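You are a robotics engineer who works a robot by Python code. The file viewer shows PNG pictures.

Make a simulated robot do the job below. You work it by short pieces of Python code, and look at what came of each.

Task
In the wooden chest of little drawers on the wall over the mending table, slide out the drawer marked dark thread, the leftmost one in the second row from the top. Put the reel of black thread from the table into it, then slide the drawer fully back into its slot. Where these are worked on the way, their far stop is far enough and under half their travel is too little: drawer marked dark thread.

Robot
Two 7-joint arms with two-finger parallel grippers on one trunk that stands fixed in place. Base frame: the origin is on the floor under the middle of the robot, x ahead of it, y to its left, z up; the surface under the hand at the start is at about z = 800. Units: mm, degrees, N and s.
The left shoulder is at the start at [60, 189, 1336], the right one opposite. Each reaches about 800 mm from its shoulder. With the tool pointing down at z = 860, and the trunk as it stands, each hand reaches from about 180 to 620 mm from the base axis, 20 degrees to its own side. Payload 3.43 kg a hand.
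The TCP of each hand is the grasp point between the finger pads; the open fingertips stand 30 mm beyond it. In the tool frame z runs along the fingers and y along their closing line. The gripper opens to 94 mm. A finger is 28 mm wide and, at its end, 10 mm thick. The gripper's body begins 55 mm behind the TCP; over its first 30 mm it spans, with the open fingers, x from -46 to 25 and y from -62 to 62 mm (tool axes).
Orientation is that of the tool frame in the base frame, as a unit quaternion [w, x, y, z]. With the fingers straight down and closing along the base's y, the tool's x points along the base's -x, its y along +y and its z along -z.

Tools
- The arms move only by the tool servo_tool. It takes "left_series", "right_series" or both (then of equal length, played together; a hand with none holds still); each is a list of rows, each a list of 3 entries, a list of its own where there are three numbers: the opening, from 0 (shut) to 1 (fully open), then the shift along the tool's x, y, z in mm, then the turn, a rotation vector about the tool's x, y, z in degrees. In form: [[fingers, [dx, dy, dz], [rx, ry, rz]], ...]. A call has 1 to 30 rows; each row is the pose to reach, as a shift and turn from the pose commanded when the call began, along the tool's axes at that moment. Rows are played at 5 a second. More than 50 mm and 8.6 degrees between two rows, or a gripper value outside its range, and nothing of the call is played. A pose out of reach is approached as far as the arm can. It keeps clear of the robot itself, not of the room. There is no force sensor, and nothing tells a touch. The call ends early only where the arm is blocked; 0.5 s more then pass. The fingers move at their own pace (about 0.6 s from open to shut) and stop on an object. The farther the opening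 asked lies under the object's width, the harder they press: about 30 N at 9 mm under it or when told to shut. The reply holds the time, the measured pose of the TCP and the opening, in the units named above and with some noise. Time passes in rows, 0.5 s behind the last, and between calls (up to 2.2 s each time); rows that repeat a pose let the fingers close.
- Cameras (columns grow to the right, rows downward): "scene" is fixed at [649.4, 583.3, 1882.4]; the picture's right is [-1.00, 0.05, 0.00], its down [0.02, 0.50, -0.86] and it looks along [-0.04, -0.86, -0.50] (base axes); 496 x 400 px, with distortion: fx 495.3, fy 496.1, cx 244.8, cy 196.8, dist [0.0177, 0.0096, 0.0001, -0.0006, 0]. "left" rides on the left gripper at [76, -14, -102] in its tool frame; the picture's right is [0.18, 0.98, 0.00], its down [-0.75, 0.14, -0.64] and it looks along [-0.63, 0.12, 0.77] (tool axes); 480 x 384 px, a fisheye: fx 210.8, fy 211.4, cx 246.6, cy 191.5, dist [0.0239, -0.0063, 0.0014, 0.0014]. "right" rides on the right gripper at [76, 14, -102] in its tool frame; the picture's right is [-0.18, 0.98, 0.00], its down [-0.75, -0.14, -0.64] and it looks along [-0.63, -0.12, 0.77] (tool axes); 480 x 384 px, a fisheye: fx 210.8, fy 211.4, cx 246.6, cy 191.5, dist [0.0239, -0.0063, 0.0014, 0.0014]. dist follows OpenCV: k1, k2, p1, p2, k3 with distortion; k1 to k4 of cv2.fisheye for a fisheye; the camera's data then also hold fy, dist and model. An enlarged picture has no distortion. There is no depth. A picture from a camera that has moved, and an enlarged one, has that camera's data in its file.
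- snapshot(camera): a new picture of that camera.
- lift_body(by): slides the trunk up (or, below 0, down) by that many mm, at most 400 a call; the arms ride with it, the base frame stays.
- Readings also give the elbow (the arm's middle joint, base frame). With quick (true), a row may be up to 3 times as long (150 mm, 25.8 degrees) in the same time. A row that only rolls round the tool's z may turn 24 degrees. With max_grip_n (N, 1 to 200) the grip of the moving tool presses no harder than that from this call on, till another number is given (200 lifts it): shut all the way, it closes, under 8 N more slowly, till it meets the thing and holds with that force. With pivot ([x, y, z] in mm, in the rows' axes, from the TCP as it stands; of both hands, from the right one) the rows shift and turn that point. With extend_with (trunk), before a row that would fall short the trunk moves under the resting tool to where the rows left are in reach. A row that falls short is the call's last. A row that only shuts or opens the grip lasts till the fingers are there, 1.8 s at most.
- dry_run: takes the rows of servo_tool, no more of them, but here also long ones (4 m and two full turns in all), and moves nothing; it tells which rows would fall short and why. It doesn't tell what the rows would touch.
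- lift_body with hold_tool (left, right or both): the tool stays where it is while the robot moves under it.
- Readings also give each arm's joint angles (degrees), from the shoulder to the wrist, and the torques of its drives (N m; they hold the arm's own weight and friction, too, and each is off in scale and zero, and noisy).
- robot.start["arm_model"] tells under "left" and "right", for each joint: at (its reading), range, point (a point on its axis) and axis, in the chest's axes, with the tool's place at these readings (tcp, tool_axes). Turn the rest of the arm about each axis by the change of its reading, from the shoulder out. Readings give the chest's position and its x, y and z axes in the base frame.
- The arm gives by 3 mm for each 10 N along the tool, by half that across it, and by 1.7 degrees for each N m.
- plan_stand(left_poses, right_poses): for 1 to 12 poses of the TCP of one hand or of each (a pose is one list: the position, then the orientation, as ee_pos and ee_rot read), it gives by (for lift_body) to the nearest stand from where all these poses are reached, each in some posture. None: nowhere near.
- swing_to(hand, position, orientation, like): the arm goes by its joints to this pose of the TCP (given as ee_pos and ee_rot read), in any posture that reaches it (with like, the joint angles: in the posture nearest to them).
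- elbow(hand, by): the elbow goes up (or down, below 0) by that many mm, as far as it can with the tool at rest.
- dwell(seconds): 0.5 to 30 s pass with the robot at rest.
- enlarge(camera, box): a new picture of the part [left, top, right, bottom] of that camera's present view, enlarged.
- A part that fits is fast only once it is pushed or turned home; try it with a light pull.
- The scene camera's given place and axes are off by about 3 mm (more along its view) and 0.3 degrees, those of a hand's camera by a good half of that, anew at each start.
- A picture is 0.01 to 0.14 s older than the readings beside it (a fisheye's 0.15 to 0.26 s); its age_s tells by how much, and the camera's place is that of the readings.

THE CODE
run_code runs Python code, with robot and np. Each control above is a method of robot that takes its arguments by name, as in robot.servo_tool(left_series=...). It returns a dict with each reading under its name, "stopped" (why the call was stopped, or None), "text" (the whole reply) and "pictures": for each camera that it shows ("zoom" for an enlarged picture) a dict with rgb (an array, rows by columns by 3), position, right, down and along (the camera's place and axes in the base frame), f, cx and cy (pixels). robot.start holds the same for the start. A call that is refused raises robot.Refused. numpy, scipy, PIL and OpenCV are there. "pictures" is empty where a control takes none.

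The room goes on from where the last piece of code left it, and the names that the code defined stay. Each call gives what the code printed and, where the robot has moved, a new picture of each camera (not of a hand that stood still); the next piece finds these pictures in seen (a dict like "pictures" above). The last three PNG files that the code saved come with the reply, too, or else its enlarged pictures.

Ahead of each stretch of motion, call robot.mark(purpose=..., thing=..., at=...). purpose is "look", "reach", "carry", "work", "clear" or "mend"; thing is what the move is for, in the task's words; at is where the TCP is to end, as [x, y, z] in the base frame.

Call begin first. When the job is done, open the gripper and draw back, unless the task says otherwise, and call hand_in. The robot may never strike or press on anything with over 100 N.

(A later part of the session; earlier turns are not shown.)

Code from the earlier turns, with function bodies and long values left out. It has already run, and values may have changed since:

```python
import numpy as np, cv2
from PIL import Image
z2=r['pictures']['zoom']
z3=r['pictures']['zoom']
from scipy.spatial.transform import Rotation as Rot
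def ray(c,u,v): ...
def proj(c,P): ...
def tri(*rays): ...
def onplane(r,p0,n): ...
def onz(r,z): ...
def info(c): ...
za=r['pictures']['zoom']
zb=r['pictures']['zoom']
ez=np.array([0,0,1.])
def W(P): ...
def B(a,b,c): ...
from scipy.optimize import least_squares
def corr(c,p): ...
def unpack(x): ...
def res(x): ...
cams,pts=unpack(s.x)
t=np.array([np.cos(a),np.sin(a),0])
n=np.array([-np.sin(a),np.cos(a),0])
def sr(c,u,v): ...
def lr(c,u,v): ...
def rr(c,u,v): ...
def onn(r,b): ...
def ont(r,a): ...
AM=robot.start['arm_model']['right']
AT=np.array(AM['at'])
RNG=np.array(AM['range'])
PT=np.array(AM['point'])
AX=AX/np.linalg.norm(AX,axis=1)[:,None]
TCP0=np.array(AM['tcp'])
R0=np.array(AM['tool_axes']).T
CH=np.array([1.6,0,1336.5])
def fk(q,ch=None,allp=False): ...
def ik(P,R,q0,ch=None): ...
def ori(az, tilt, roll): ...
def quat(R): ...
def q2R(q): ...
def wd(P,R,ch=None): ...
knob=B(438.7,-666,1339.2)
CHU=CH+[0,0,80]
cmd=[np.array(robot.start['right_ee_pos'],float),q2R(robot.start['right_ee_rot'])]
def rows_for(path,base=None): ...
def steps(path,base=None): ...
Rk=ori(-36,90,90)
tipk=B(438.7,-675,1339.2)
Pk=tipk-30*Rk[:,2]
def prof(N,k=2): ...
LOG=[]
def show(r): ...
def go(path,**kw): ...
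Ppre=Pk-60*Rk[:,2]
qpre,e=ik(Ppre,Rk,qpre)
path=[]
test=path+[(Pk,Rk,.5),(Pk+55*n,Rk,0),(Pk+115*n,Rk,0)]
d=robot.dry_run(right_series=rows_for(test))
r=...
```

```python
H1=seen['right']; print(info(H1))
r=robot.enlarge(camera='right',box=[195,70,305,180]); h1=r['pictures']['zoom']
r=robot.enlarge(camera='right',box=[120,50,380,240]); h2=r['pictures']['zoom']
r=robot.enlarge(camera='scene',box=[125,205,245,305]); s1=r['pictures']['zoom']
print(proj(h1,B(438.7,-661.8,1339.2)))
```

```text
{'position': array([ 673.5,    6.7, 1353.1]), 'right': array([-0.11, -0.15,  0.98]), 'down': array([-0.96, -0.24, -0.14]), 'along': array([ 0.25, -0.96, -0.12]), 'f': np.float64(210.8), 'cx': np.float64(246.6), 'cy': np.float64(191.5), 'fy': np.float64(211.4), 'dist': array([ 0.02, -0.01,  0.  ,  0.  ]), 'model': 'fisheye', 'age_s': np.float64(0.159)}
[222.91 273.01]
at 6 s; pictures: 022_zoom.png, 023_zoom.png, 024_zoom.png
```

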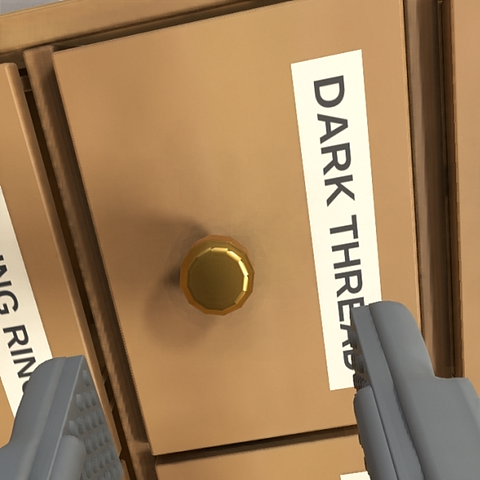

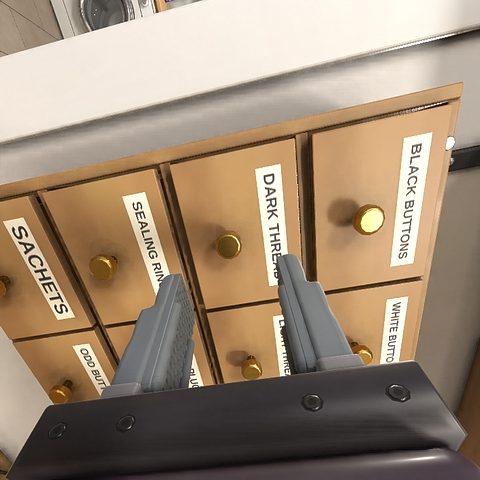

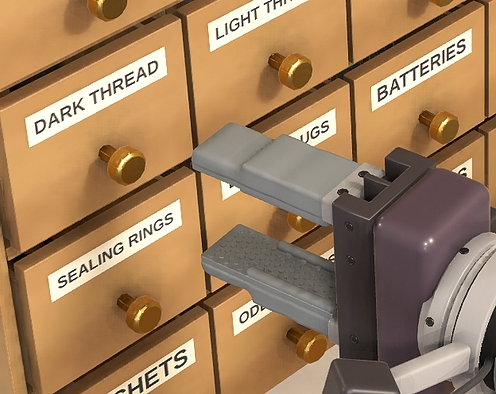

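```python
r=LOG[-1]; P=np.array(r['right_ee_pos']);R=q2R(r['right_ee_rot'])
sc=corr(s1,cams[0])
for nm,l in [('low in +x',[14,-23.7,30]),('low in -x',[-14,-23.7,30]),('up out +x',[14,33.7,30]),('up out -x',[-14,33.7,30]),('up in +x',[14,23.7,30]),('low out +x',[14,-33.7,30])]:
    print(nm,proj(sc,P+R@l),proj(h1,P+R@l))
print('dark',W(tri(sr(za,231,278),ray(h1,217.5,278))[0]),tri(sr(za,231,278),ray(h1,217.5,278))[1])
for nm,a_,b_ in [('black',sr(za,214,128),(371,220)),('dark',sr(za,231,278),(228,246)),('seal',sr(zb,192,180),(100,268)),('light',sr(za,384,192),(252,372))]:
    p,e=tri(a_,ray(h2,*b_)); print(nm,W(p),e)
for nm,a_,b_ in [('lab tl',(135,233),(361,50)),('lab bl',(139,265),(291,64)),('lab br',(264,196),(330,390)),('BL',(130,356),(54,50)),('BR',(288,265),(153,455))]:
    p,e=tri(sr(za,*a_),ray(h1,*b_)); print(nm,W(p),e)
print('knob dia',W(onplane(ray(h1,180,275),B(0,-665,0),n)),W(onplane(ray(h1,255,275),B(0,-665,0),n)))
print('front top edge',onn(ray(h1,402,0),-680.5),onn(ray(h1,422,350),-680.5))
print(proj(sc,B(438.7,-661.8,1339.2)))
```

```text
low in +x [198.15 256.65] [ 87.05 337.81]
low in -x [237.23 224.28] [127.16 460.99]
up out +x [188.25 154.4 ] [404.78 282.58]
up out -x [228.86 123.28] [410.52 417.5 ]
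up in +x [190.02 172.71] [347.15 292.6 ]
low out +x [199.8  273.78] [ 34.77 346.9 ]
dark [ 437.47 -663.32 1337.59] [0.08, 0.08]
black [ 437.95 -662.32 1428.55] [0.08, 0.08]
dark [ 437.13 -663.92 1337.03] [0.0, 0.0]
seal [ 436.49 -666.25 1244.38] [0.95, 0.95]
light [ 330.3  -662.73 1337.82] [0.54, 0.54]
lab tl [ 477.78 -682.01 1377.78] [0.01, 0.01]
lab bl [ 478.76 -679.69 1361.03] [1.03, 1.03]
lab br [ 398.46 -680.24 1361.4 ] [0.54, 0.54]
BL [ 490.53 -682.72 1308.13] [0.2, 0.2]
BR [ 384.91 -683.85 1307.41] [0.09, 0.09]
knob dia [ 439.27 -665.   1328.7 ] [ 436.16 -665.   1346.52]
front top edge [ 485.65 -680.5  1387.34] [ 405.07 -680.5  1387.38]
[130.23 167.3 ]
at 6 s; pictures: none, as the robot has not moved
```

```python
tipk=B(437.6,-676.5,1337.3); Pk=tipk-30*Rk[:,2]
P0=cmd[0].copy()
path=[(P0+(Pk-P0)*s_,Rk,0.5-0.15*s_) for s_ in [0.2,0.5,0.78,0.94,1.0]]
r=go(path)
r=robot.enlarge(camera='right',box=[195,110,305,220]); h3=r['pictures']['zoom']
r=robot.enlarge(camera='scene',box=[120,210,205,285]); s2=r['pictures']['zoom']
```

```text
t 6.9 stopped None | TCP [ 761.2 -153.2 1337.9] tipW [ 436.02 -675.35 1337.83] err [-1.68  1.13  0.6 ] ang [ 0.29 -0.03  0.18] w 32.5
 q [-16.3, 62.9, 3.5, 52.3, 69.4, -57.4, 35.1] tau [0.23, -12.81, -13.95, -7.08, -0.77, -0.85, 0.07] chest [1.7, 0.0, 1336.0]
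at 7 s; pictures: scene, right, 026_zoom.png, 027_zoom.png
```

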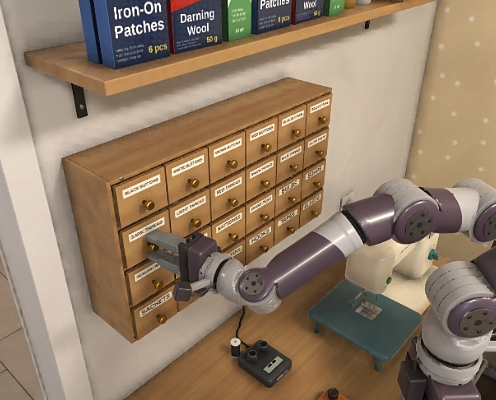

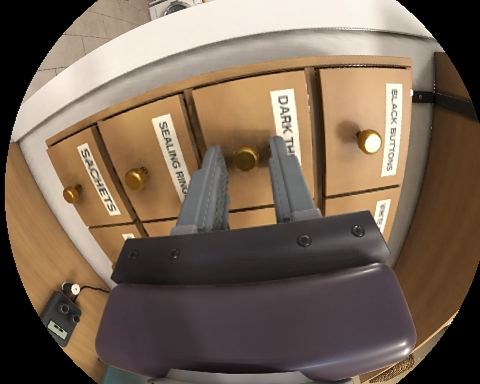

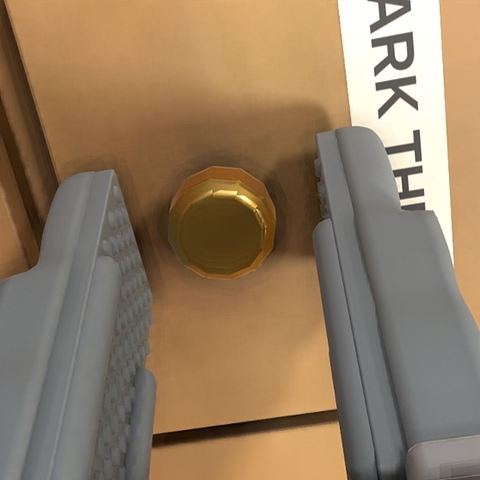

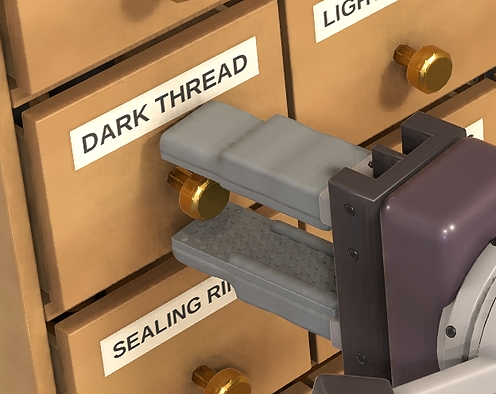

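```python
p,e=tri(sr(s2,207,201),ray(h3,220,229)); print('knob',W(p),e)
robot.mark(purpose='work',thing='drawer marked dark thread',at=[float(v) for v in Pk+80*n])
r=go([(Pk,Rk,0.0)],max_grip_n=20)
if 12<r['right_width']<21:
    r=go([(Pk+d_*n,Rk,0.0) for d_ in (4,13,26,40,54,67,76,80)])
r=robot.enlarge(camera='scene',box=[105,190,225,310]); s3=r['pictures']['zoom']
r=robot.enlarge(camera='right',box=[160,50,340,220]); h4=r['pictures']['zoom']
```

```text
knob [ 440.61 -660.8  1339.17] [0.18, 0.18]
t 7.9 stopped None | TCP [ 761.6 -153.2 1338.1] tipW [ 436.3  -675.63 1337.99] err [-1.39  0.85  0.8 ] ang [0.22 0.11 0.18] w 17.2
 q [-16.3, 62.8, 3.6, 52.5, 69.5, -57.4, 35.0] tau [0.76, -12.9, -14.29, -7.32, -0.87, -0.67, 0.04] chest [1.4, 0.1, 1336.0]
t 9.9 stopped None | TCP [ 704.6  -97.  1337.7] tipW [ 435.54 -595.6  1337.64] err [-2.11  0.9   0.4 ] ang [0.04 0.11 0.11] w 17.3
 q [-24.0, 53.1, 9.3, 64.3, 70.9, -66.3, 40.9] tau [-1.31, -11.53, -14.41, -7.33, -0.92, -0.6, -0.02] chest [2.2, 0.6, 1336.4]
at 10 s; pictures: scene, right, 031_zoom.png, 032_zoom.png
```

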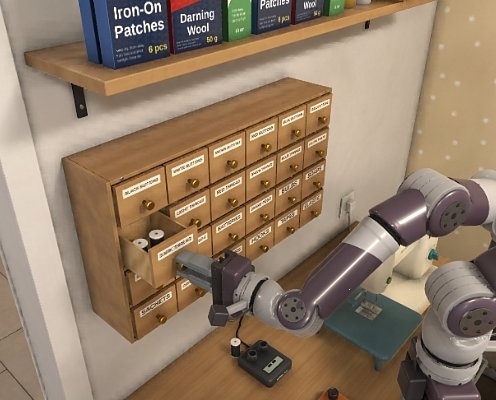

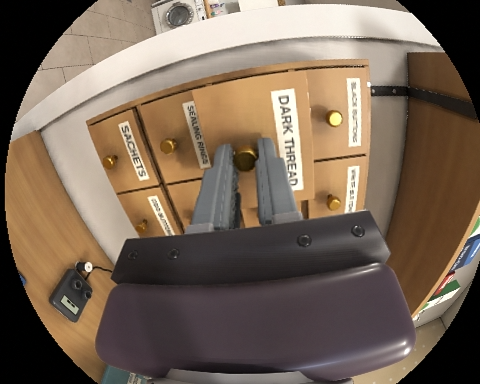

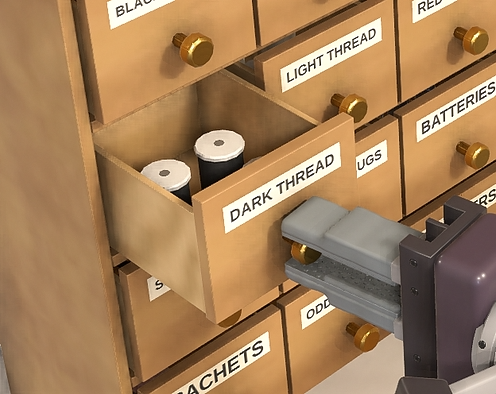

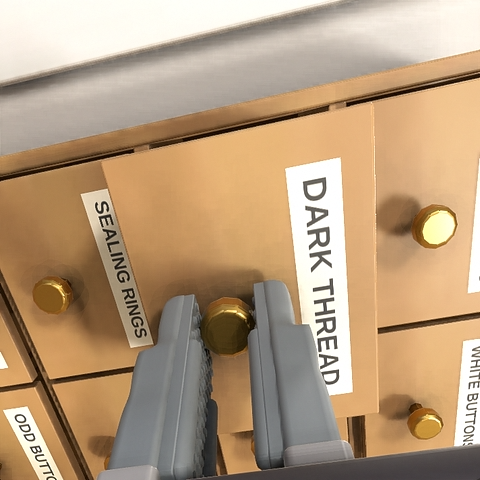

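```python
r=robot.enlarge(camera='scene',box=[115,208,195,275]); s4=r['pictures']['zoom']
Image.fromarray(s4['rgb']).resize((992,int(992*s4['rgb'].shape[0]/s4['rgb'].shape[1])),Image.LANCZOS).save('s4.png')
print(s4['rgb'].shape,info(s4))
```

```text
(394, 496, 3) {'position': array([ 649.4,  583.3, 1882.4]), 'right': array([-1.  ,  0.05,  0.  ]), 'down': array([ 0.02,  0.5 , -0.86]), 'along': array([-0.04, -0.86, -0.5 ]), 'f': np.float64(2921.4), 'cx': np.float64(776.9), 'cy': np.float64(-65.9), 'age_s': np.float64(0.1)}
at 10 s; pictures: s4.png
```

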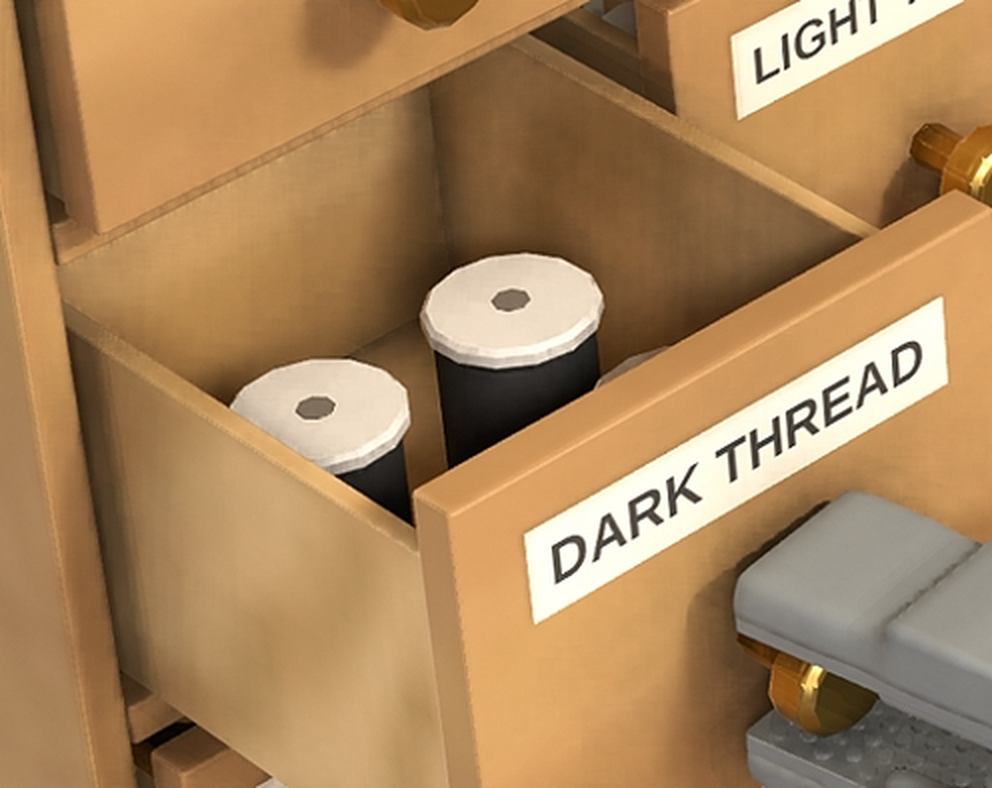

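```python
def s4r(u,v): return sr(s4,u/2,v/2)
fo=-681.5+80
print('front top outer L',onn(s4r(447,512),fo)); zt=onn(s4r(447,512),fo)[2]
print('front top inner L',W(onz(s4r(415,488),zt)),'inner R',W(onz(s4r(950,192),zt)))
ni=W(onz(s4r(415,488),zt))[1]
print('right wall top inner at front top occl')
for z in (1378,1381,1384):
    print(z,'L outer',W(onz(s4r(65,305),z)),W(onz(s4r(415,556),z)),'L inner',W(onz(s4r(413,527),z)),'R inner',W(onz(s4r(510,45),z)),W(onz(s4r(860,238),z)),'R outer',W(onz(s4r(880,230),z)))
print('L wall top outer at front',onn(s4r(416,556),ni))
for tt in (392,395): print('back corner',ont(s4r(427,88),tt),ont(s4r(445,245),tt), ont(s4r(455,302),tt))
for z in (1312,1316): print('floor edge',W(onz(s4r(350,355),z)),W(onz(s4r(420,320),z)))
for z in (1355,1360,1364,1368):
    print(z,'reelA',W(onz(s4r(316,408),z)),'reelB',W(onz(s4r(511,299),z)),'diaB',np.linalg.norm(onz(s4r(420,312),z)-onz(s4r(605,302),z)),'third',W(onz(s4r(600,380),z)),W(onz(s4r(665,347),z)))
```

```text
front top outer L [ 490.62 -601.5  1389.32]
front top inner L [ 490.12 -609.27 1389.32] inner R [ 388.82 -608.69 1389.32]
right wall top inner at front top occl
1378 L outer [ 487.95 -697.97 1378.  ] [ 491.4  -609.48 1378.  ] L inner [ 487.34 -615.09 1378.  ] R inner [ 396.39 -705.82 1378.  ] [ 395.58 -622.54 1378.  ] R outer [ 392.05 -621.89 1378.  ]
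1381 L outer [ 490.24 -694.08 1381.  ] [ 493.66 -606.12 1381.  ] L inner [ 489.63 -611.69 1381.  ] R inner [ 399.22 -701.88 1381.  ] [ 398.41 -619.1  1381.  ] R outer [ 394.91 -618.45 1381.  ]
1384 L outer [ 492.52 -690.19 1384.  ] [ 495.92 -602.75 1384.  ] L inner [ 491.92 -608.29 1384.  ] R inner [ 402.05 -697.94 1384.  ] [ 401.25 -615.66 1384.  ] R outer [ 397.77 -615.02 1384.  ]
L wall top outer at front [ 491.37 -609.27 1378.09]
back corner [ 392.   -736.47 1354.43] [ 392.   -736.66 1322.69] [ 392.   -735.72 1311.37]
back corner [ 395.   -732.14 1357.73] [ 395.   -732.33 1326.18] [ 395.   -731.4  1314.94]
floor edge [ 414.2  -735.72 1312.  ] [ 399.88 -735.13 1312.  ]
floor edge [ 417.41 -730.87 1316.  ] [ 403.19 -730.29 1316.  ]
1355 reelA [ 460.91 -676.19 1355.  ] reelB [ 422.24 -676.97 1355.  ] diaB 28.8337213917792 third [ 426.92 -649.57 1355.  ] [ 414.45 -648.9  1355.  ]
1360 reelA [ 464.81 -670.19 1360.  ] reelB [ 426.5  -670.97 1360.  ] diaB 28.56025940596998 third [ 431.14 -643.83 1360.  ] [ 418.79 -643.16 1360.  ]
1364 reelA [ 467.93 -665.4  1364.  ] reelB [ 429.91 -666.17 1364.  ] diaB 28.34148981732253 third [ 434.52 -639.24 1364.  ] [ 422.26 -638.57 1364.  ]
1368 reelA [ 471.04 -660.6  1368.  ] reelB [ 433.33 -661.37 1368.  ] diaB 28.122720228675195 third [ 437.89 -634.65 1368.  ] [ 425.73 -633.99 1368.  ]
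at 10 s; pictures: none, as the robot has not moved
```

```python
def overlay(c,items,scale=2,name='ov.png',cc=None):
    im=np.array(Image.fromarray(c['rgb']).resize((c['rgb'].shape[1]*scale,c['rgb'].shape[0]*scale),Image.LANCZOS))
    cc=c if cc is None else cc
    for pts_,col in items:
        uv=np.array([(proj(cc,p)+0.5)*scale-0.5 for p in pts_])
        cv2.polylines(im,[np.round(uv*8).astype(np.int32)],False,col,1,cv2.LINE_AA,3)
    Image.fromarray(im).save(name)
def circ(a,b,z,r=14): return [B(a+r*np.cos(x),b+r*np.sin(x),z) for x in np.linspace(0,2*np.pi,40)]
g=dict(s4); g['rgb']=(255*(s4['rgb']/255.)**0.7).astype(np.uint8)
overlay(g,[(circ(465.6,-669,1361),(255,0,0)),(circ(427.3,-669.8,1361),(255,0,0)),(circ(426,-630.5,1361),(0,255,0)),(circ(465,-630.5,1361),(0,0,255))],cc=corr(s4,cams[0]))
```

```text
at 10 s; pictures: ov.png
```

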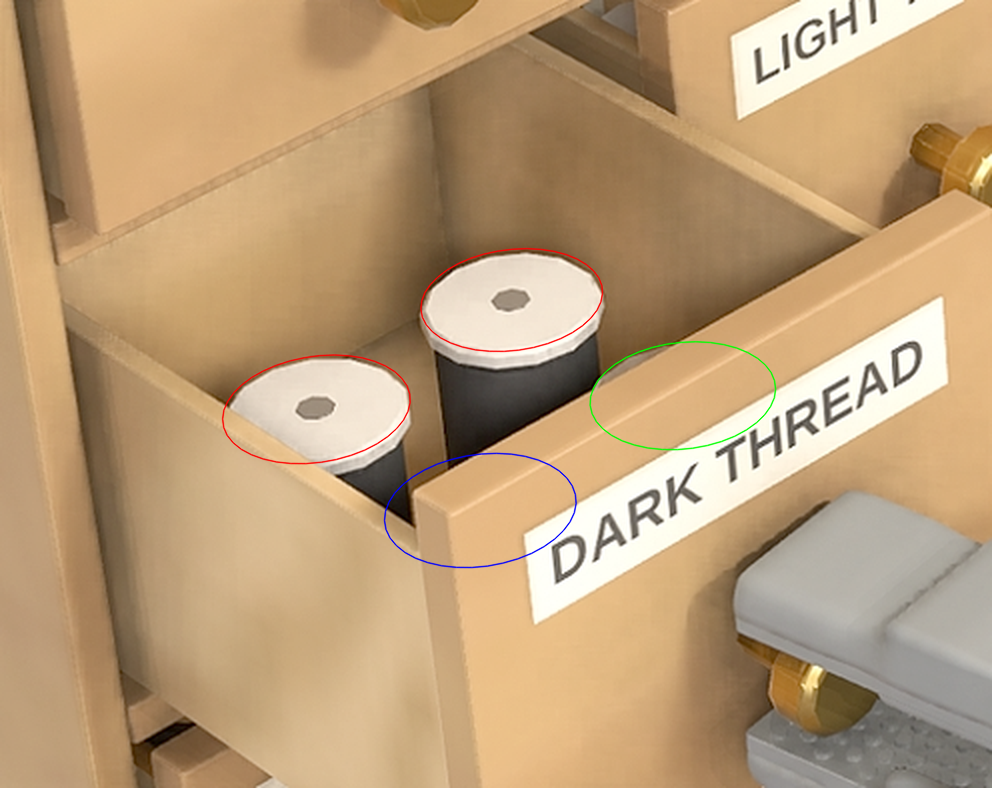

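```python
robot.mark(purpose='work',thing='drawer marked dark thread',at=[float(v) for v in Pk+100*n])
r=go([(Pk+d_*n,Rk,0.0) for d_ in (84,90,95,98,100)])
r=robot.enlarge(camera='scene',box=[120,212,200,279]); s5=r['pictures']['zoom']
r=robot.enlarge(camera='right',box=[160,50,340,220]); h5=r['pictures']['zoom']
```

```text
t 11.2 stopped None | TCP [ 690.5  -82.6 1339. ] tipW [ 435.72 -575.44 1338.94] err [-1.94  1.05  1.7 ] ang [0.04 0.11 0.11] w 17.3
 q [-26.1, 51.3, 10.4, 66.5, 71.8, -68.3, 41.8] tau [-2.78, -11.14, -14.08, -7.24, -1.02, -0.38, -0.04] chest [2.4, 0.9, 1336.4]
at 11 s; pictures: scene, right, 036_zoom.png, 037_zoom.png
```

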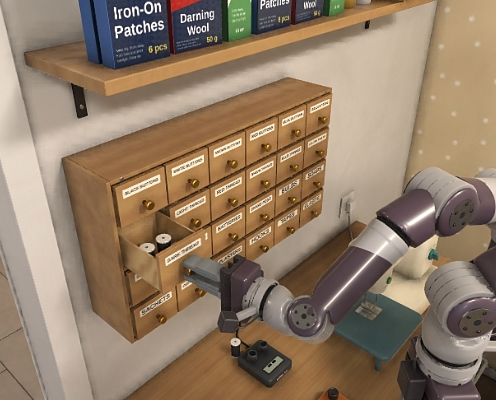

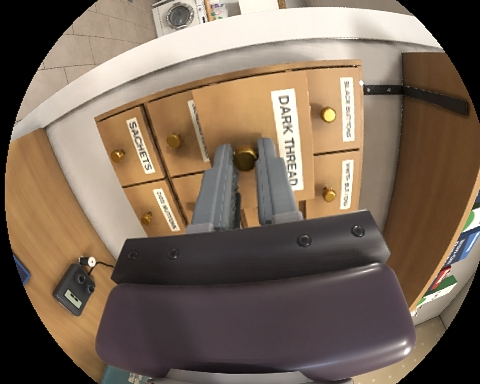

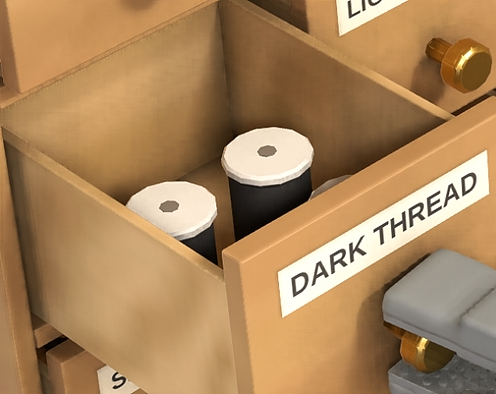

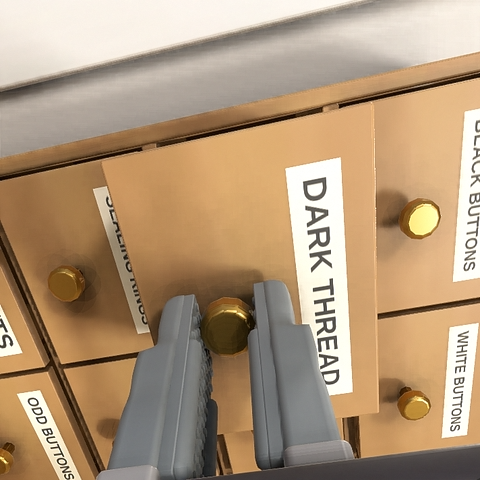

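```python
fo=-581.3
for nm,a_,b_ in [('TL',(239,262),(373,102)),('labTL',(279,272),(341,157)),('labBL',(283,315),(286,169)),('labTR',(487,152),(352,393))]:
    p,e=tri(sr(s5,*a_),ray(h5,*b_)); print(nm,W(p),e,onn(ray(h5,*b_),fo),onn(sr(s5,*a_),fo))
print('BL',onn(ray(h5,102,161),fo),'TR',onn(ray(h5,379,413),fo),'knob',onn(ray(h5,227,329),fo+19.5))
# parallax for reel height
def dot(c,u,v,rad=16):
    g=c['rgb'].astype(float).mean(2); y,x=np.mgrid[int(v)-10:int(v)+11,int(u)-rad:int(u)+rad+1]
    s=g[y,x]; w=np.clip((np.percentile(s,75)-s-15),0,60); return (w*x).sum()/w.sum(),(w*y).sum()/w.sum()
for nm,a_,b_ in [('A',(158,204),(170,206)),('B',(255.5,149.5),(267,151))]:
    a2=dot(s4,*a_); b2=dot(s5,*b_)
    print(nm,a2,b2,[(z,np.round(W(onz(sr(s5,*b2),z))-W(onz(sr(s4,*a2),z)),2)) for z in (1350,1362)],W(onz(sr(s5,*b2),1361)))
# obstacles as boxes in wall frame (t0,t1,n0,n1,z0,z1)
OB=dict(front=(387.5,491.5,-589.3,-581.3,1308,1389.3),left=(486,491,-714,-589,1310,1377.5),right=(390,396,-714,-589,1310,1377.5),chest=(-160,500,-840,-681,1118,1492),upknob=(428,448,-681,-661,1418,1439),knob=(428,449,-582,-561,1328,1348),shelf=(-500,522,-840,-618,1656,1680))
REELS=[(465.6,-649),(427.3,-649.8),(426,-610.5)]
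def boxpts(x0,x1,y0,y1,z0,z1,st=2.5):
    xs,ys,zs_=[np.linspace(a,b,max(2,int(abs(b-a)/st)+1)) for a,b in((x0,x1),(y0,y1),(z0,z1))]
    G=np.stack(np.meshgrid(xs,ys,zs_,indexing='ij'),-1); m=np.ones(G.shape[:3],bool); m[1:-1,1:-1,1:-1]=False
    return G[m]
def hand(w):
    h=w/2; L=[]
    for s in(1,-1):
        L+=[boxpts(-14,14,s*h,s*(h+10),1,30),boxpts(-16,16,s*h,s*(h+15),-55,1,4)]
    L+=[boxpts(-25,25,-55,55,-105,-55,6),boxpts(-49,-25,-25,25,-102,-62,6),boxpts(60,102,-8,36,-135,-88,6),boxpts(-42,42,-42,42,-205,-105,10)]
    return np.concatenate(L)
WM=np.array([t,n,ez])
def clear(pw):
    out={}
    for k,b in OB.items():
        lo=np.array(b[0::2]);hi=np.array(b[1::2]); q=np.maximum(lo-pw,pw-hi)
        out[k]=round(float((np.linalg.norm(np.maximum(q,0),axis=1)+np.minimum(q.max(1),0)).min()),1)
    d=[]
    for a_,b_ in REELS:
        q=np.c_[np.hypot(pw[:,0]-a_,pw[:,1]-b_)-14,pw[:,2]-1362]; d.append((np.linalg.norm(np.maximum(q,0),axis=1)+np.minimum(q.max(1),0)).min())
    out['reels']=round(float(min(d)),1); return out
def hclear(P,R,H): return clear((H@R.T+P)@WM.T)
G=np.array([6.5,0,20.]); H33=hand(33)
for az,th in [(5,43),(0,44),(0,46),(-10,46),(-10,48),(-20,48),(-20,50),(-30,52)]:
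    R=ori(az,th,0)
    for u,v in [(23,24),(25,26)]:
        for ztop in np.arange(1372,1410,1.):
            P=B(486-u,-589.3-v,ztop-1.5)-R@G
            if min(hclear(P,R,H33).values())>=3: break
        Ph=B(486-u+0,-589.3-v+4,1397+49-1.5)-R@G
        print(az,th,u,v,'ztop',ztop,'drop',ztop-49-1313,'wd',wd(P,R,CHU),wd(Ph,R,CHU),ik(Ph,R,np.array([0,50,5,50,0,45,0.]),CHU))
```

```text
TL [ 490.38 -582.21 1388.71] [0.02, 0.02] [ 490.39 -581.3  1388.48] [ 491.01 -581.3  1389.55]
labTL [ 478.48 -580.76 1379.1 ] [0.12, 0.12] [ 478.54 -581.3  1379.13] [ 477.97 -581.3  1378.63]
labBL [ 478.14 -581.53 1363.2 ] [0.18, 0.18] [ 478.31 -581.3  1363.09] [ 478.14 -581.3  1363.49]
labTR [ 398.75 -580.41 1378.54] [0.15, 0.15] [ 398.02 -581.3  1378.74] [ 398.16 -581.3  1377.75]
BL [ 490.17 -581.3  1309.92] TR [ 387.2  -581.3  1388.63] knob [ 439.41 -561.8  1338.75]
A (np.float64(157.1522440777054), np.float64(203.56570854393766)) (np.float64(168.71914100096245), np.float64(205.96577237728582)) [(1350, array([-0.06, 20.28,  0.  ])), (1362, array([-0.06, 19.82,  0.  ]))] [ 465.56 -649.5  1361.  ]
B (np.float64(254.89335235188742), np.float64(149.58113845949708)) (np.float64(266.5067520224218), np.float64(150.69749665583794)) [(1350, array([-0.  , 20.31,  0.  ])), (1362, array([-0.  , 19.85,  0.  ]))] [ 427.51 -649.98 1361.  ]
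5 43 23 24 ztop 1402.0 drop 40.0 wd 577.4 588.2 (array([-7.36, 58.05,  0.64, 26.11, -2.02, 52.31,  2.97]), 0.0)
5 43 25 26 ztop 1398.0 drop 36.0 wd 576.0 587.9 (array([-7.07, 57.75,  0.72, 26.61, -1.78, 52.02,  2.62]), 0.0)
0 44 23 24 ztop 1400.0 drop 38.0 wd 574.5 585.8 (array([-8.74, 56.4 ,  1.13, 29.32, -7.93, 49.82, 11.45]), 0.0)
0 44 25 26 ztop 1397.0 drop 35.0 wd 573.4 585.4 (array([-8.45, 56.11,  1.2 , 29.8 , -7.7 , 49.52, 11.12]), 0.0)
0 46 23 24 ztop 1400.0 drop 38.0 wd 567.7 578.7 (array([-8.83, 52.73,  2.15, 36.36, -9.21, 43.54, 12.87]), 0.0)
0 46 25 26 ztop 1397.0 drop 35.0 wd 566.5 578.3 (array([-8.54, 52.52,  2.2 , 36.71, -8.94, 43.31, 12.49]), 0.0)
-10 46 23 24 ztop 1396.0 drop 34.0 wd 573.5 585.5 (array([-11.58,  56.75,   1.21,  29.63, -20.09,  50.34,  28.52]), 0.0)
-10 46 25 26 ztop 1394.0 drop 32.0 wd 572.5 585.0 (array([-11.3 ,  56.38,   1.3 ,  30.25, -19.95,  49.92,  28.32]), 0.0)
-10 48 23 24 ztop 1396.0 drop 34.0 wd 567.2 578.9 (array([-11.8 ,  53.39,   2.16,  36.18, -23.03,  44.83,  31.77]), 0.0)
-10 48 25 26 ztop 1394.0 drop 32.0 wd 566.2 578.3 (array([-11.51,  53.11,   2.23,  36.64, -22.86,  44.49,  31.53]), 0.0)
-20 48 23 24 ztop 1395.0 drop 33.0 wd 579.8 591.6 (array([-14.36,  65.88, -12.07,  32.73, -30.73,  55.  ,  43.35]), 1.32)
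-20 48 25 26 ztop 1395.0 drop 33.0 wd 579.2 590.9 (array([-14.09,  65.77, -11.87,  32.57, -30.52,  55.  ,  43.02]), 0.72)
-20 50 23 24 ztop 1395.0 drop 33.0 wd 574.2 585.6 (array([-14.69,  57.99,   1.24,  29.42, -33.5 ,  52.13,  46.12]), 0.0)
-20 50 25 26 ztop 1395.0 drop 33.0 wd 573.6 584.9 (array([-14.4 ,  57.52,   1.36,  30.22, -33.51,  51.6 ,  46.13]), 0.0)
-30 52 23 24 ztop 1395.0 drop 33.0 wd 588.1 598.8 (array([-17.01,  64.92, -12.28,  38.66, -43.88,  55.  ,  61.3 ]), 11.53)
-30 52 25 26 ztop 1395.0 drop 33.0 wd 587.3 598.0 (array([-16.76,  64.93, -12.28,  38.57, -43.71,  55.  ,  61.  ]), 10.75)
at 11 s; pictures: none, as the robot has not moved
```

```python
r=LOG[1]; P=np.array(r['right_ee_pos']);R=q2R(r['right_ee_rot'])
for nm,a_,b_ in [('low in +x',(173,239),(113,170)),('up in +x',(161,161),(316,133))]:
    p,e=tri(sr(s2,*a_),ray(h3,*b_)); print(nm,R.T@(p-P),e)
print('low in +x edge',[R.T@(onplane(ray(h3,*uv),P+R@[0,-16.3,0],R[:,1])-P) for uv in [(113,170),(104,225),(151,300),(149,355)]])
r=robot.enlarge(camera='right',box=[60,235,120,300]); h6=r['pictures']['zoom']
Rg=ori(-20,47,0); G=np.array([7.,0,20.])
reel=B(174.2,-717.1,849.2)
Pg=reel-1.5*ez-Rg@G
Ppg=Pg-55*Rg[:,2]+10*ez
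qg,e=ik(Pg,Rg,np.array([18,95,4,52,3,-20,-2.])); print(Pg,qg,e)
qpg,e=ik(Ppg,Rg,qg); print(Ppg,qpg,e)
```

```text
low in +x [ 14.24 -15.5   28.02] [0.09, 0.09]
up in +x [14.93 18.68 27.99] [0.25, 0.25]
low in +x edge [array([ 12.75, -16.3 ,  31.27]), array([ 11.95, -16.3 ,  14.45]), array([-15.  , -16.3 ,  30.77]), array([-17.19, -16.3 ,  16.81])]
[ 620.24 -381.74  866.46] [ 18.67  99.27   4.45  52.79   2.48 -23.45  -1.39] 0.0
[ 582.44 -367.98  913.97] [ 18.54  84.42   7.7   76.63   1.86 -35.69  -0.53] 0.0
at 11 s; pictures: 039_zoom.png
```

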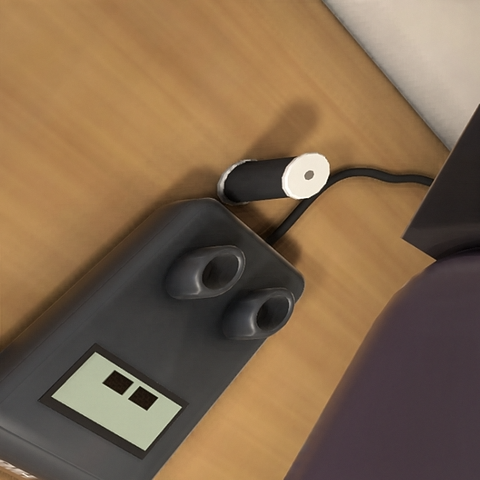

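```python
print('reel',W(tri(sr(z2,139,138),ray(h6,308.5,175))[0]),tri(sr(z2,139,138),ray(h6,308.5,175))[1])
OB.update(charger=(102,203,-692,-565,800,832),tubes=(113,190,-672,-640,800,853),sew=(-450,-70,-620,-400,800,1130),sewt=(-300,-28,-630,-375,800,865),table=(-600,545,-840,-250,700,800),wall=(-900,900,-900,-836,0,2500))
H50=hand(50)
def armclear(q,ch=None):
    P,R,js=fk(q,ch,allp=True); L=np.concatenate([np.linspace(js[a_],js[b_],12) for a_,b_ in((1,2),(2,3),(3,4),(4,5))])
    c=clear(L@WM.T); k=min(c,key=c.get); return k,c[k]-55
def resample(Ps,Rs,vmax=40,wmax=7.5,k=2):
    d=np.array([max(np.linalg.norm(Ps[i+1]-Ps[i])/vmax,np.degrees(Rot.from_matrix(Rs[i].T@Rs[i+1]).magnitude())/wmax) for i in range(len(Ps)-1)])
    s=np.r_[0,np.cumsum(d+1e-9)]; N=int(np.ceil(s[-1]))+k
    from scipy.spatial.transform import Slerp
    sl=Slerp(s,Rot.from_matrix(np.array(Rs))); u=np.clip(prof(N,k)*s[-1],0,s[-1])
    return [(np.array([np.interp(x,s,np.array(Ps)[:,j]) for j in range(3)]),sl(x).as_matrix()) for x in u]
def check(path,q0,ch=None,H=None):
    q=np.array(q0,float)
    for P,R,g in path:
        q,e=ik(P,R,q,ch); c=hclear(P,R,H50 if H is None else H); k=min(c,key=c.get)
        print(W(P+30*R[:,2]),round(g,2),np.round(q),e,k,c[k],armclear(q,ch))
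    return q
from scipy.spatial.transform import Slerp
def bez(pts_,s):
    pts_=[np.array(p,float) for p in pts_]
    while len(pts_)>1: pts_=[a_*(1-s)+b_*s for a_,b_ in zip(pts_[:-1],pts_[1:])]
    return pts_[0]
def sstep(x): x=np.clip(x,0,1); return x*x*(3-2*x)
P0=cmd[0].copy(); P1=P0+20*n
sl=Slerp([0,1],Rot.from_matrix([Rk,Rg]))
ss=np.linspace(0,1,80)
Ps=[P0]+[bez([P1,P1+70*n-20*t,Ppg-110*Rg[:,2]+[10,60,70],Ppg],s_) for s_ in ss]
Rs=[Rk]+[sl(sstep((s_-0.03)/0.95)*0.6+0.4*np.clip((s_-0.03)/0.97,0,1)).as_matrix() for s_ in ss]
path=[(P,R,0.55) for P,R in resample(Ps,Rs,vmax=42)]
print(len(path),steps(path)); check(path,LOG[-1]['right_joint angles'])
print(robot.dry_run(right_series=rows_for(path+[(Pg,Rg,.5)]))['text'])
```

```text
reel [ 173.52 -716.51  849.82] [0.73, 0.73]
18 [(13.7, 0.0), (22.4, 2.7), (27.5, 7.3), (29.0, 7.3), (30.5, 7.3), (31.8, 7.3), (33.0, 7.3), (34.1, 7.3), (35.3, 7.3), (36.6, 7.3), (38.1, 7.3), (39.9, 7.3), (41.0, 7.1), (41.0, 6.6), (41.0, 5.9), (41.0, 4.9), (27.3, 2.6), (13.7, 1.1)]
[ 437.6  -562.82 1337.3 ] 0.55 [-27.  54.   7.  69.  73. -70.  42.] 0.0 knob 14.3 ('knob', 176.9)
[ 429.25 -542.87 1331.79] 0.55 [-29.  50.   7.  75.  72. -71.  44.] 0.0 knob 19.6 ('knob', 197.6)
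[ 411.44 -534.66 1313.04] 0.55 [-29.  47.   9.  85.  68. -70.  45.] 0.0 knob 28.0 ('knob', 209.5)
[ 392.84 -533.38 1290.96] 0.55 [-27.  44.  10.  92.  63. -68.  45.] 0.0 knob 34.8 ('knob', 217.39999999999998)
[ 373.82 -535.44 1267.02] 0.55 [-25.  43.  11.  99.  58. -67.  46.] 0.0 front 43.4 ('knob', 225.10000000000002)
[ 354.5  -539.71 1241.67] 0.55 [-23.  43.  11. 104.  52. -66.  45.] 0.0 front 54.6 ('front', 229.0)
[ 334.94 -545.7  1215.12] 0.55 [-20.  43.  12. 108.  45. -65.  45.] 0.0 front 77.5 ('front', 232.7)
[ 315.16 -553.19 1187.44] 0.55 [-16.  45.  12. 111.  39. -64.  43.] 0.0 reels 89.3 ('front', 237.7)
[ 295.21 -562.06 1158.61] 0.55 [-12.  47.  13. 113.  32. -64.  40.] 0.0 reels 100.3 ('sew', 233.89999999999998)
[ 275.11 -572.35 1128.58] 0.55 [ -7.  49.  13. 113.  26. -63.  37.] 0.0 chest 95.8 ('sew', 206.10000000000002)
[ 254.9  -584.16 1097.18] 0.55 [ -3.  53.  12. 112.  20. -61.  32.] 0.0 chest 86.6 ('sew', 180.7)
[ 234.66 -597.73 1064.13] 0.55 [  2.  57.  12. 110.  15. -59.  26.] 0.0 chest 86.9 ('sew', 158.0)
[ 215.13 -613.04 1030.01] 0.55 [  6.  61.  12. 107.  10. -56.  20.] 0.0 chest 96.1 ('sew', 138.4)
[ 197.28 -629.82  995.77] 0.55 [ 10.  66.  11. 102.   7. -52.  14.] 0.0 chest 85.3 ('sew', 123.69999999999999)
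[ 181.74 -648.3   961.47] 0.55 [ 14.  71.  10.  95.   5. -47.   8.] 0.0 chest 85.3 ('sew', 113.19999999999999)
[ 169.52 -668.77  927.26] 0.55 [ 16.  77.   9.  87.   3. -42.   3.] 0.0 tubes 62.1 ('sew', 104.4)
[ 163.98 -683.72  904.67] 0.55 [ 18.  82.   8.  80.   2. -38.   1.] 0.0 tubes 41.7 ('sew', 99.19999999999999)
[ 162.26 -691.62  893.51] 0.55 [ 19.  84.   8.  77.   2. -36.  -1.] 0.0 tubes 30.3 ('sew', 97.19999999999999)
every row is in reach
at 11 s; pictures: scene
```

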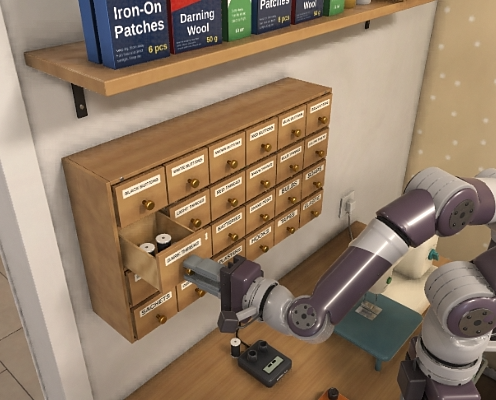

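```python
robot.mark(purpose='clear',thing='knob of the drawer marked dark thread',at=[float(v) for v in path[1][0]])
r=go([(cmd[0].copy(),Rk,0.55)])
robot.mark(purpose='reach',thing='reel of black thread',at=[float(v) for v in Pg])
r=go(path)
r=robot.enlarge(camera='scene',box=[200,310,300,400]); s7=r['pictures']['zoom']
r=robot.enlarge(camera='right',box=[185,70,315,200]); h7=r['pictures']['zoom']
```

```text
t 12.4 stopped None | TCP [ 691.2  -83.6 1337.9] tipW [ 435.54 -576.64 1337.82] err [-2.15 -0.15  0.6 ] ang [-0.    0.18  0.18] w 51.8
 q [-26.0, 51.5, 10.3, 66.4, 71.8, -68.2, 41.8] tau [0.41, -11.68, -13.26, -6.19, -0.79, -1.1, 0.08] chest [1.3, 1.4, 1335.0]
t 17.2 stopped None | TCP [ 582.4 -369.5  913.6] tipW [ 161.13 -692.66  893.12] err [-1.1  -1.05 -0.37] ang [-0.12  0.09  0.09] w 51.8
 q [18.6, 77.0, 22.6, 67.3, 1.7, -34.0, -0.5] tau [0.17, -10.74, -10.36, -3.53, 0.02, -1.21, 0.04] chest [3.4, -0.6, 1336.7]
at 17 s; pictures: scene, right, 044_zoom.png, 045_zoom.png
```

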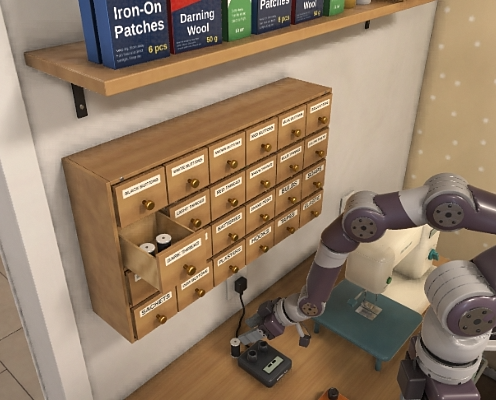

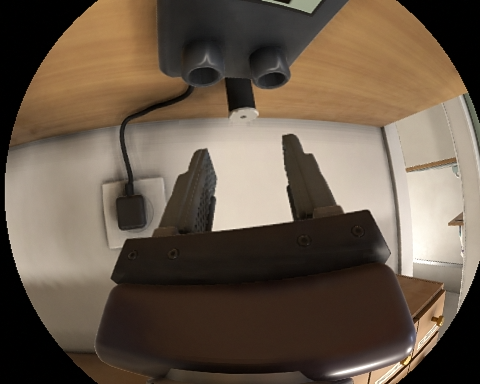

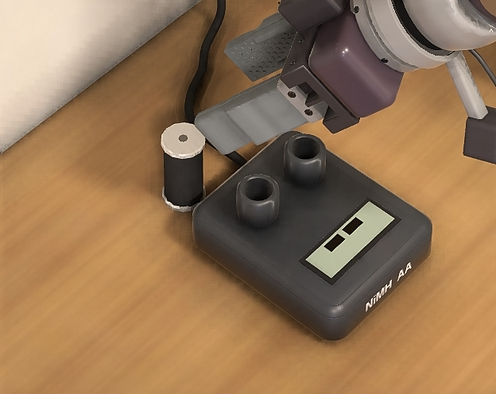

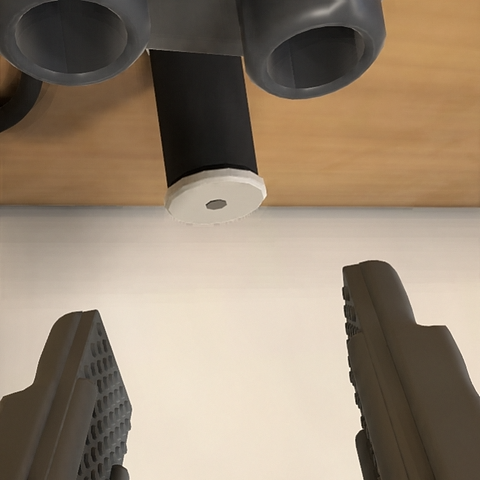

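```python
p,e=tri(sr(s7,183,138),ray(h7,216.3,204.5)); print('reel sc+hand',W(p),e)
p2,e=tri(ray(h6,308.5,175),ray(h7,216.3,204.5),rr(z3,228.5,311.5)); print('reel hands',W(p2),e)
print('dia',np.linalg.norm(onz(ray(h7,165,205),p[2]-1)-onz(ray(h7,267,195),p[2]-1)),'thread',np.linalg.norm(onplane(ray(h7,167,170),p,Rg[:,2]*[1,1,0])-onplane(ray(h7,257,160),p,Rg[:,2]*[1,1,0])))
r=LOG[-1]; P=np.array(r['right_ee_pos']);R=q2R(r['right_ee_rot'])
sc=corr(s7,cams[0])
for nm,l in [('L out +x',[14,35.9,30]),('L out -x',[-14,35.9,30]),('R in +x',[14,-25.9,30]),('R in -x',[-14,-25.9,30]),('L in +x',[14,25.9,30])]:
    print(nm,proj(sc,P+R@l),proj(h7,P+R@l))
print('tube top',W(tri(sr(s7,258,188),ray(h7,318,55))[0]),W(tri(sr(s7,305,147),ray(h7,68,35))[0]))
```

```text
reel sc+hand [ 174.14 -716.74  850.87] [0.82, 0.82]
reel hands [ 173.52 -715.57  851.73] [0.42, 0.52, 0.11]
dia 28.084505138740873 thread 24.75680477694494
L out +x [223.29 153.91] [376.64 246.54]
L out -x [192.46 122.36] [381.97 359.73]
R in +x [252.64  80.73] [ 91.01 297.26]
R in -x [223.09  50.06] [126.76 400.02]
L in +x [228.2  141.68] [328.42 255.1 ]
tube top [ 174.12 -654.52  851.97] [ 129.41 -655.34  851.23]
at 17 s; pictures: none, as the robot has not moved
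```

```python
reel=B(174.0,-716.5,850.3)-0.7*Rg[:,1]
Pg=reel-1.5*ez-Rg@G
P0=cmd[0].copy()
print(hclear(Pg,Rg,hand(44)))
robot.mark(purpose='reach',thing='reel of black thread',at=[float(v) for v in Pg])
r=go([(P0+(Pg-P0)*s_,Rg,0.55-0.1*s_) for s_ in [0.18,0.46,0.74,0.92,1.0]])
r=robot.enlarge(camera='scene',box=[205,322,288,389]); s8=r['pictures']['zoom']
r=robot.enlarge(camera='right',box=[195,95,305,205]); h8=r['pictures']['zoom']
```

```text
{'front': 355.8, 'left': 427.9, 'right': 359.0, 'chest': 103.1, 'upknob': 474.3, 'knob': 397.7, 'shelf': 617.9, 'charger': 13.1, 'tubes': 11.0, 'sew': 125.4, 'sewt': 120.2, 'table': 36.9, 'wall': 86.0, 'reels': 204.6}
t 19.1 stopped None | TCP [ 620.3 -381.8  868.4] tipW [ 179.42 -728.05  847.9 ] err [ 0.83 -0.39  0.84] ang [0.23 0.03 0.12] w 42.5
 q [18.8, 94.3, 13.3, 48.6, 1.6, -23.2, -0.6] tau [0.18, -11.44, -10.81, -4.77, 0.01, -1.22, 0.03] chest [3.5, -0.7, 1336.7]
at 19 s; pictures: scene, right, 048_zoom.png, 049_zoom.png
```

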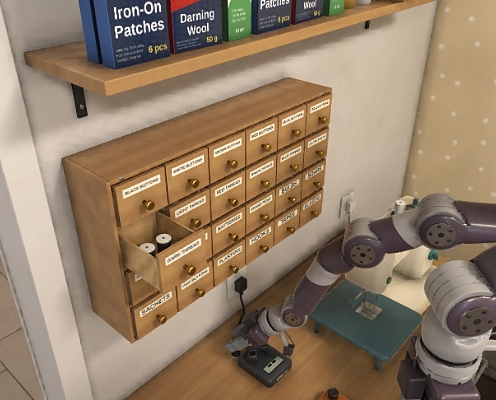

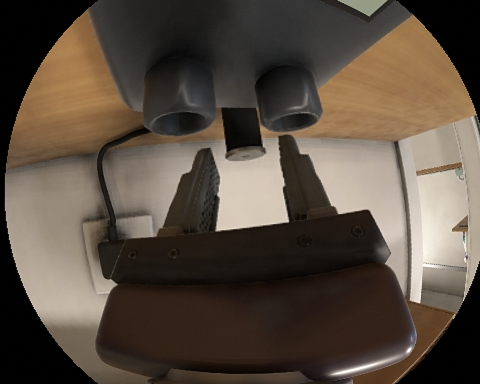

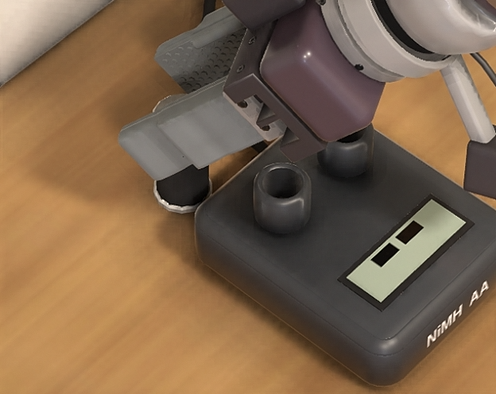

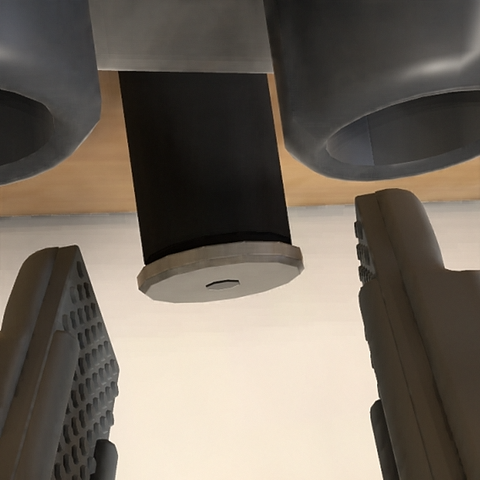

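```python
r=go([(Pg,Rg,0.0)],max_grip_n=14)
if 22<r['right_width']<30:
    robot.mark(purpose='carry',thing='reel of black thread',at=[float(v) for v in Pg+80*ez])
    r=robot.lift_body(by=80); cmd[0]=cmd[0]+80*ez; LOG.append(r); show(r); print(r['trunk travel left (down, up)'])
r=robot.enlarge(camera='scene',box=[200,290,290,370]); s9=r['pictures']['zoom']
r=robot.enlarge(camera='right',box=[195,70,305,180]); h9=r['pictures']['zoom']
```

```text
t 20.5 stopped None | TCP [ 620.2 -381.8  868.4] tipW [ 179.33 -728.08  848.  ] err [ 0.76 -0.32  0.84] ang [-0.06 -0.14  0.15] w 26.2
 q [18.7, 94.3, 13.4, 48.6, 2.2, -23.7, -1.3] tau [-0.12, -10.99, -10.35, -4.48, -0.01, -1.06, 0.03] chest [3.4, -0.7, 1336.7]
t 22.1 stopped None | TCP [ 619.3 -383.1  948. ] tipW [ 177.75 -728.39  927.61] err [-0.79 -0.6   0.44] ang [-0.2  -0.11  0.21] w 26.2
 q [18.7, 95.0, 11.4, 50.5, 2.2, -24.3, -1.3] tau [0.18, -11.4, -10.68, -4.4, -0.01, -1.05, 0.03] chest [1.8, -1.0, 1415.3]
[-988.0, 2.0]
at 22 s; pictures: scene, right, left, 053_zoom.png, 054_zoom.png
```

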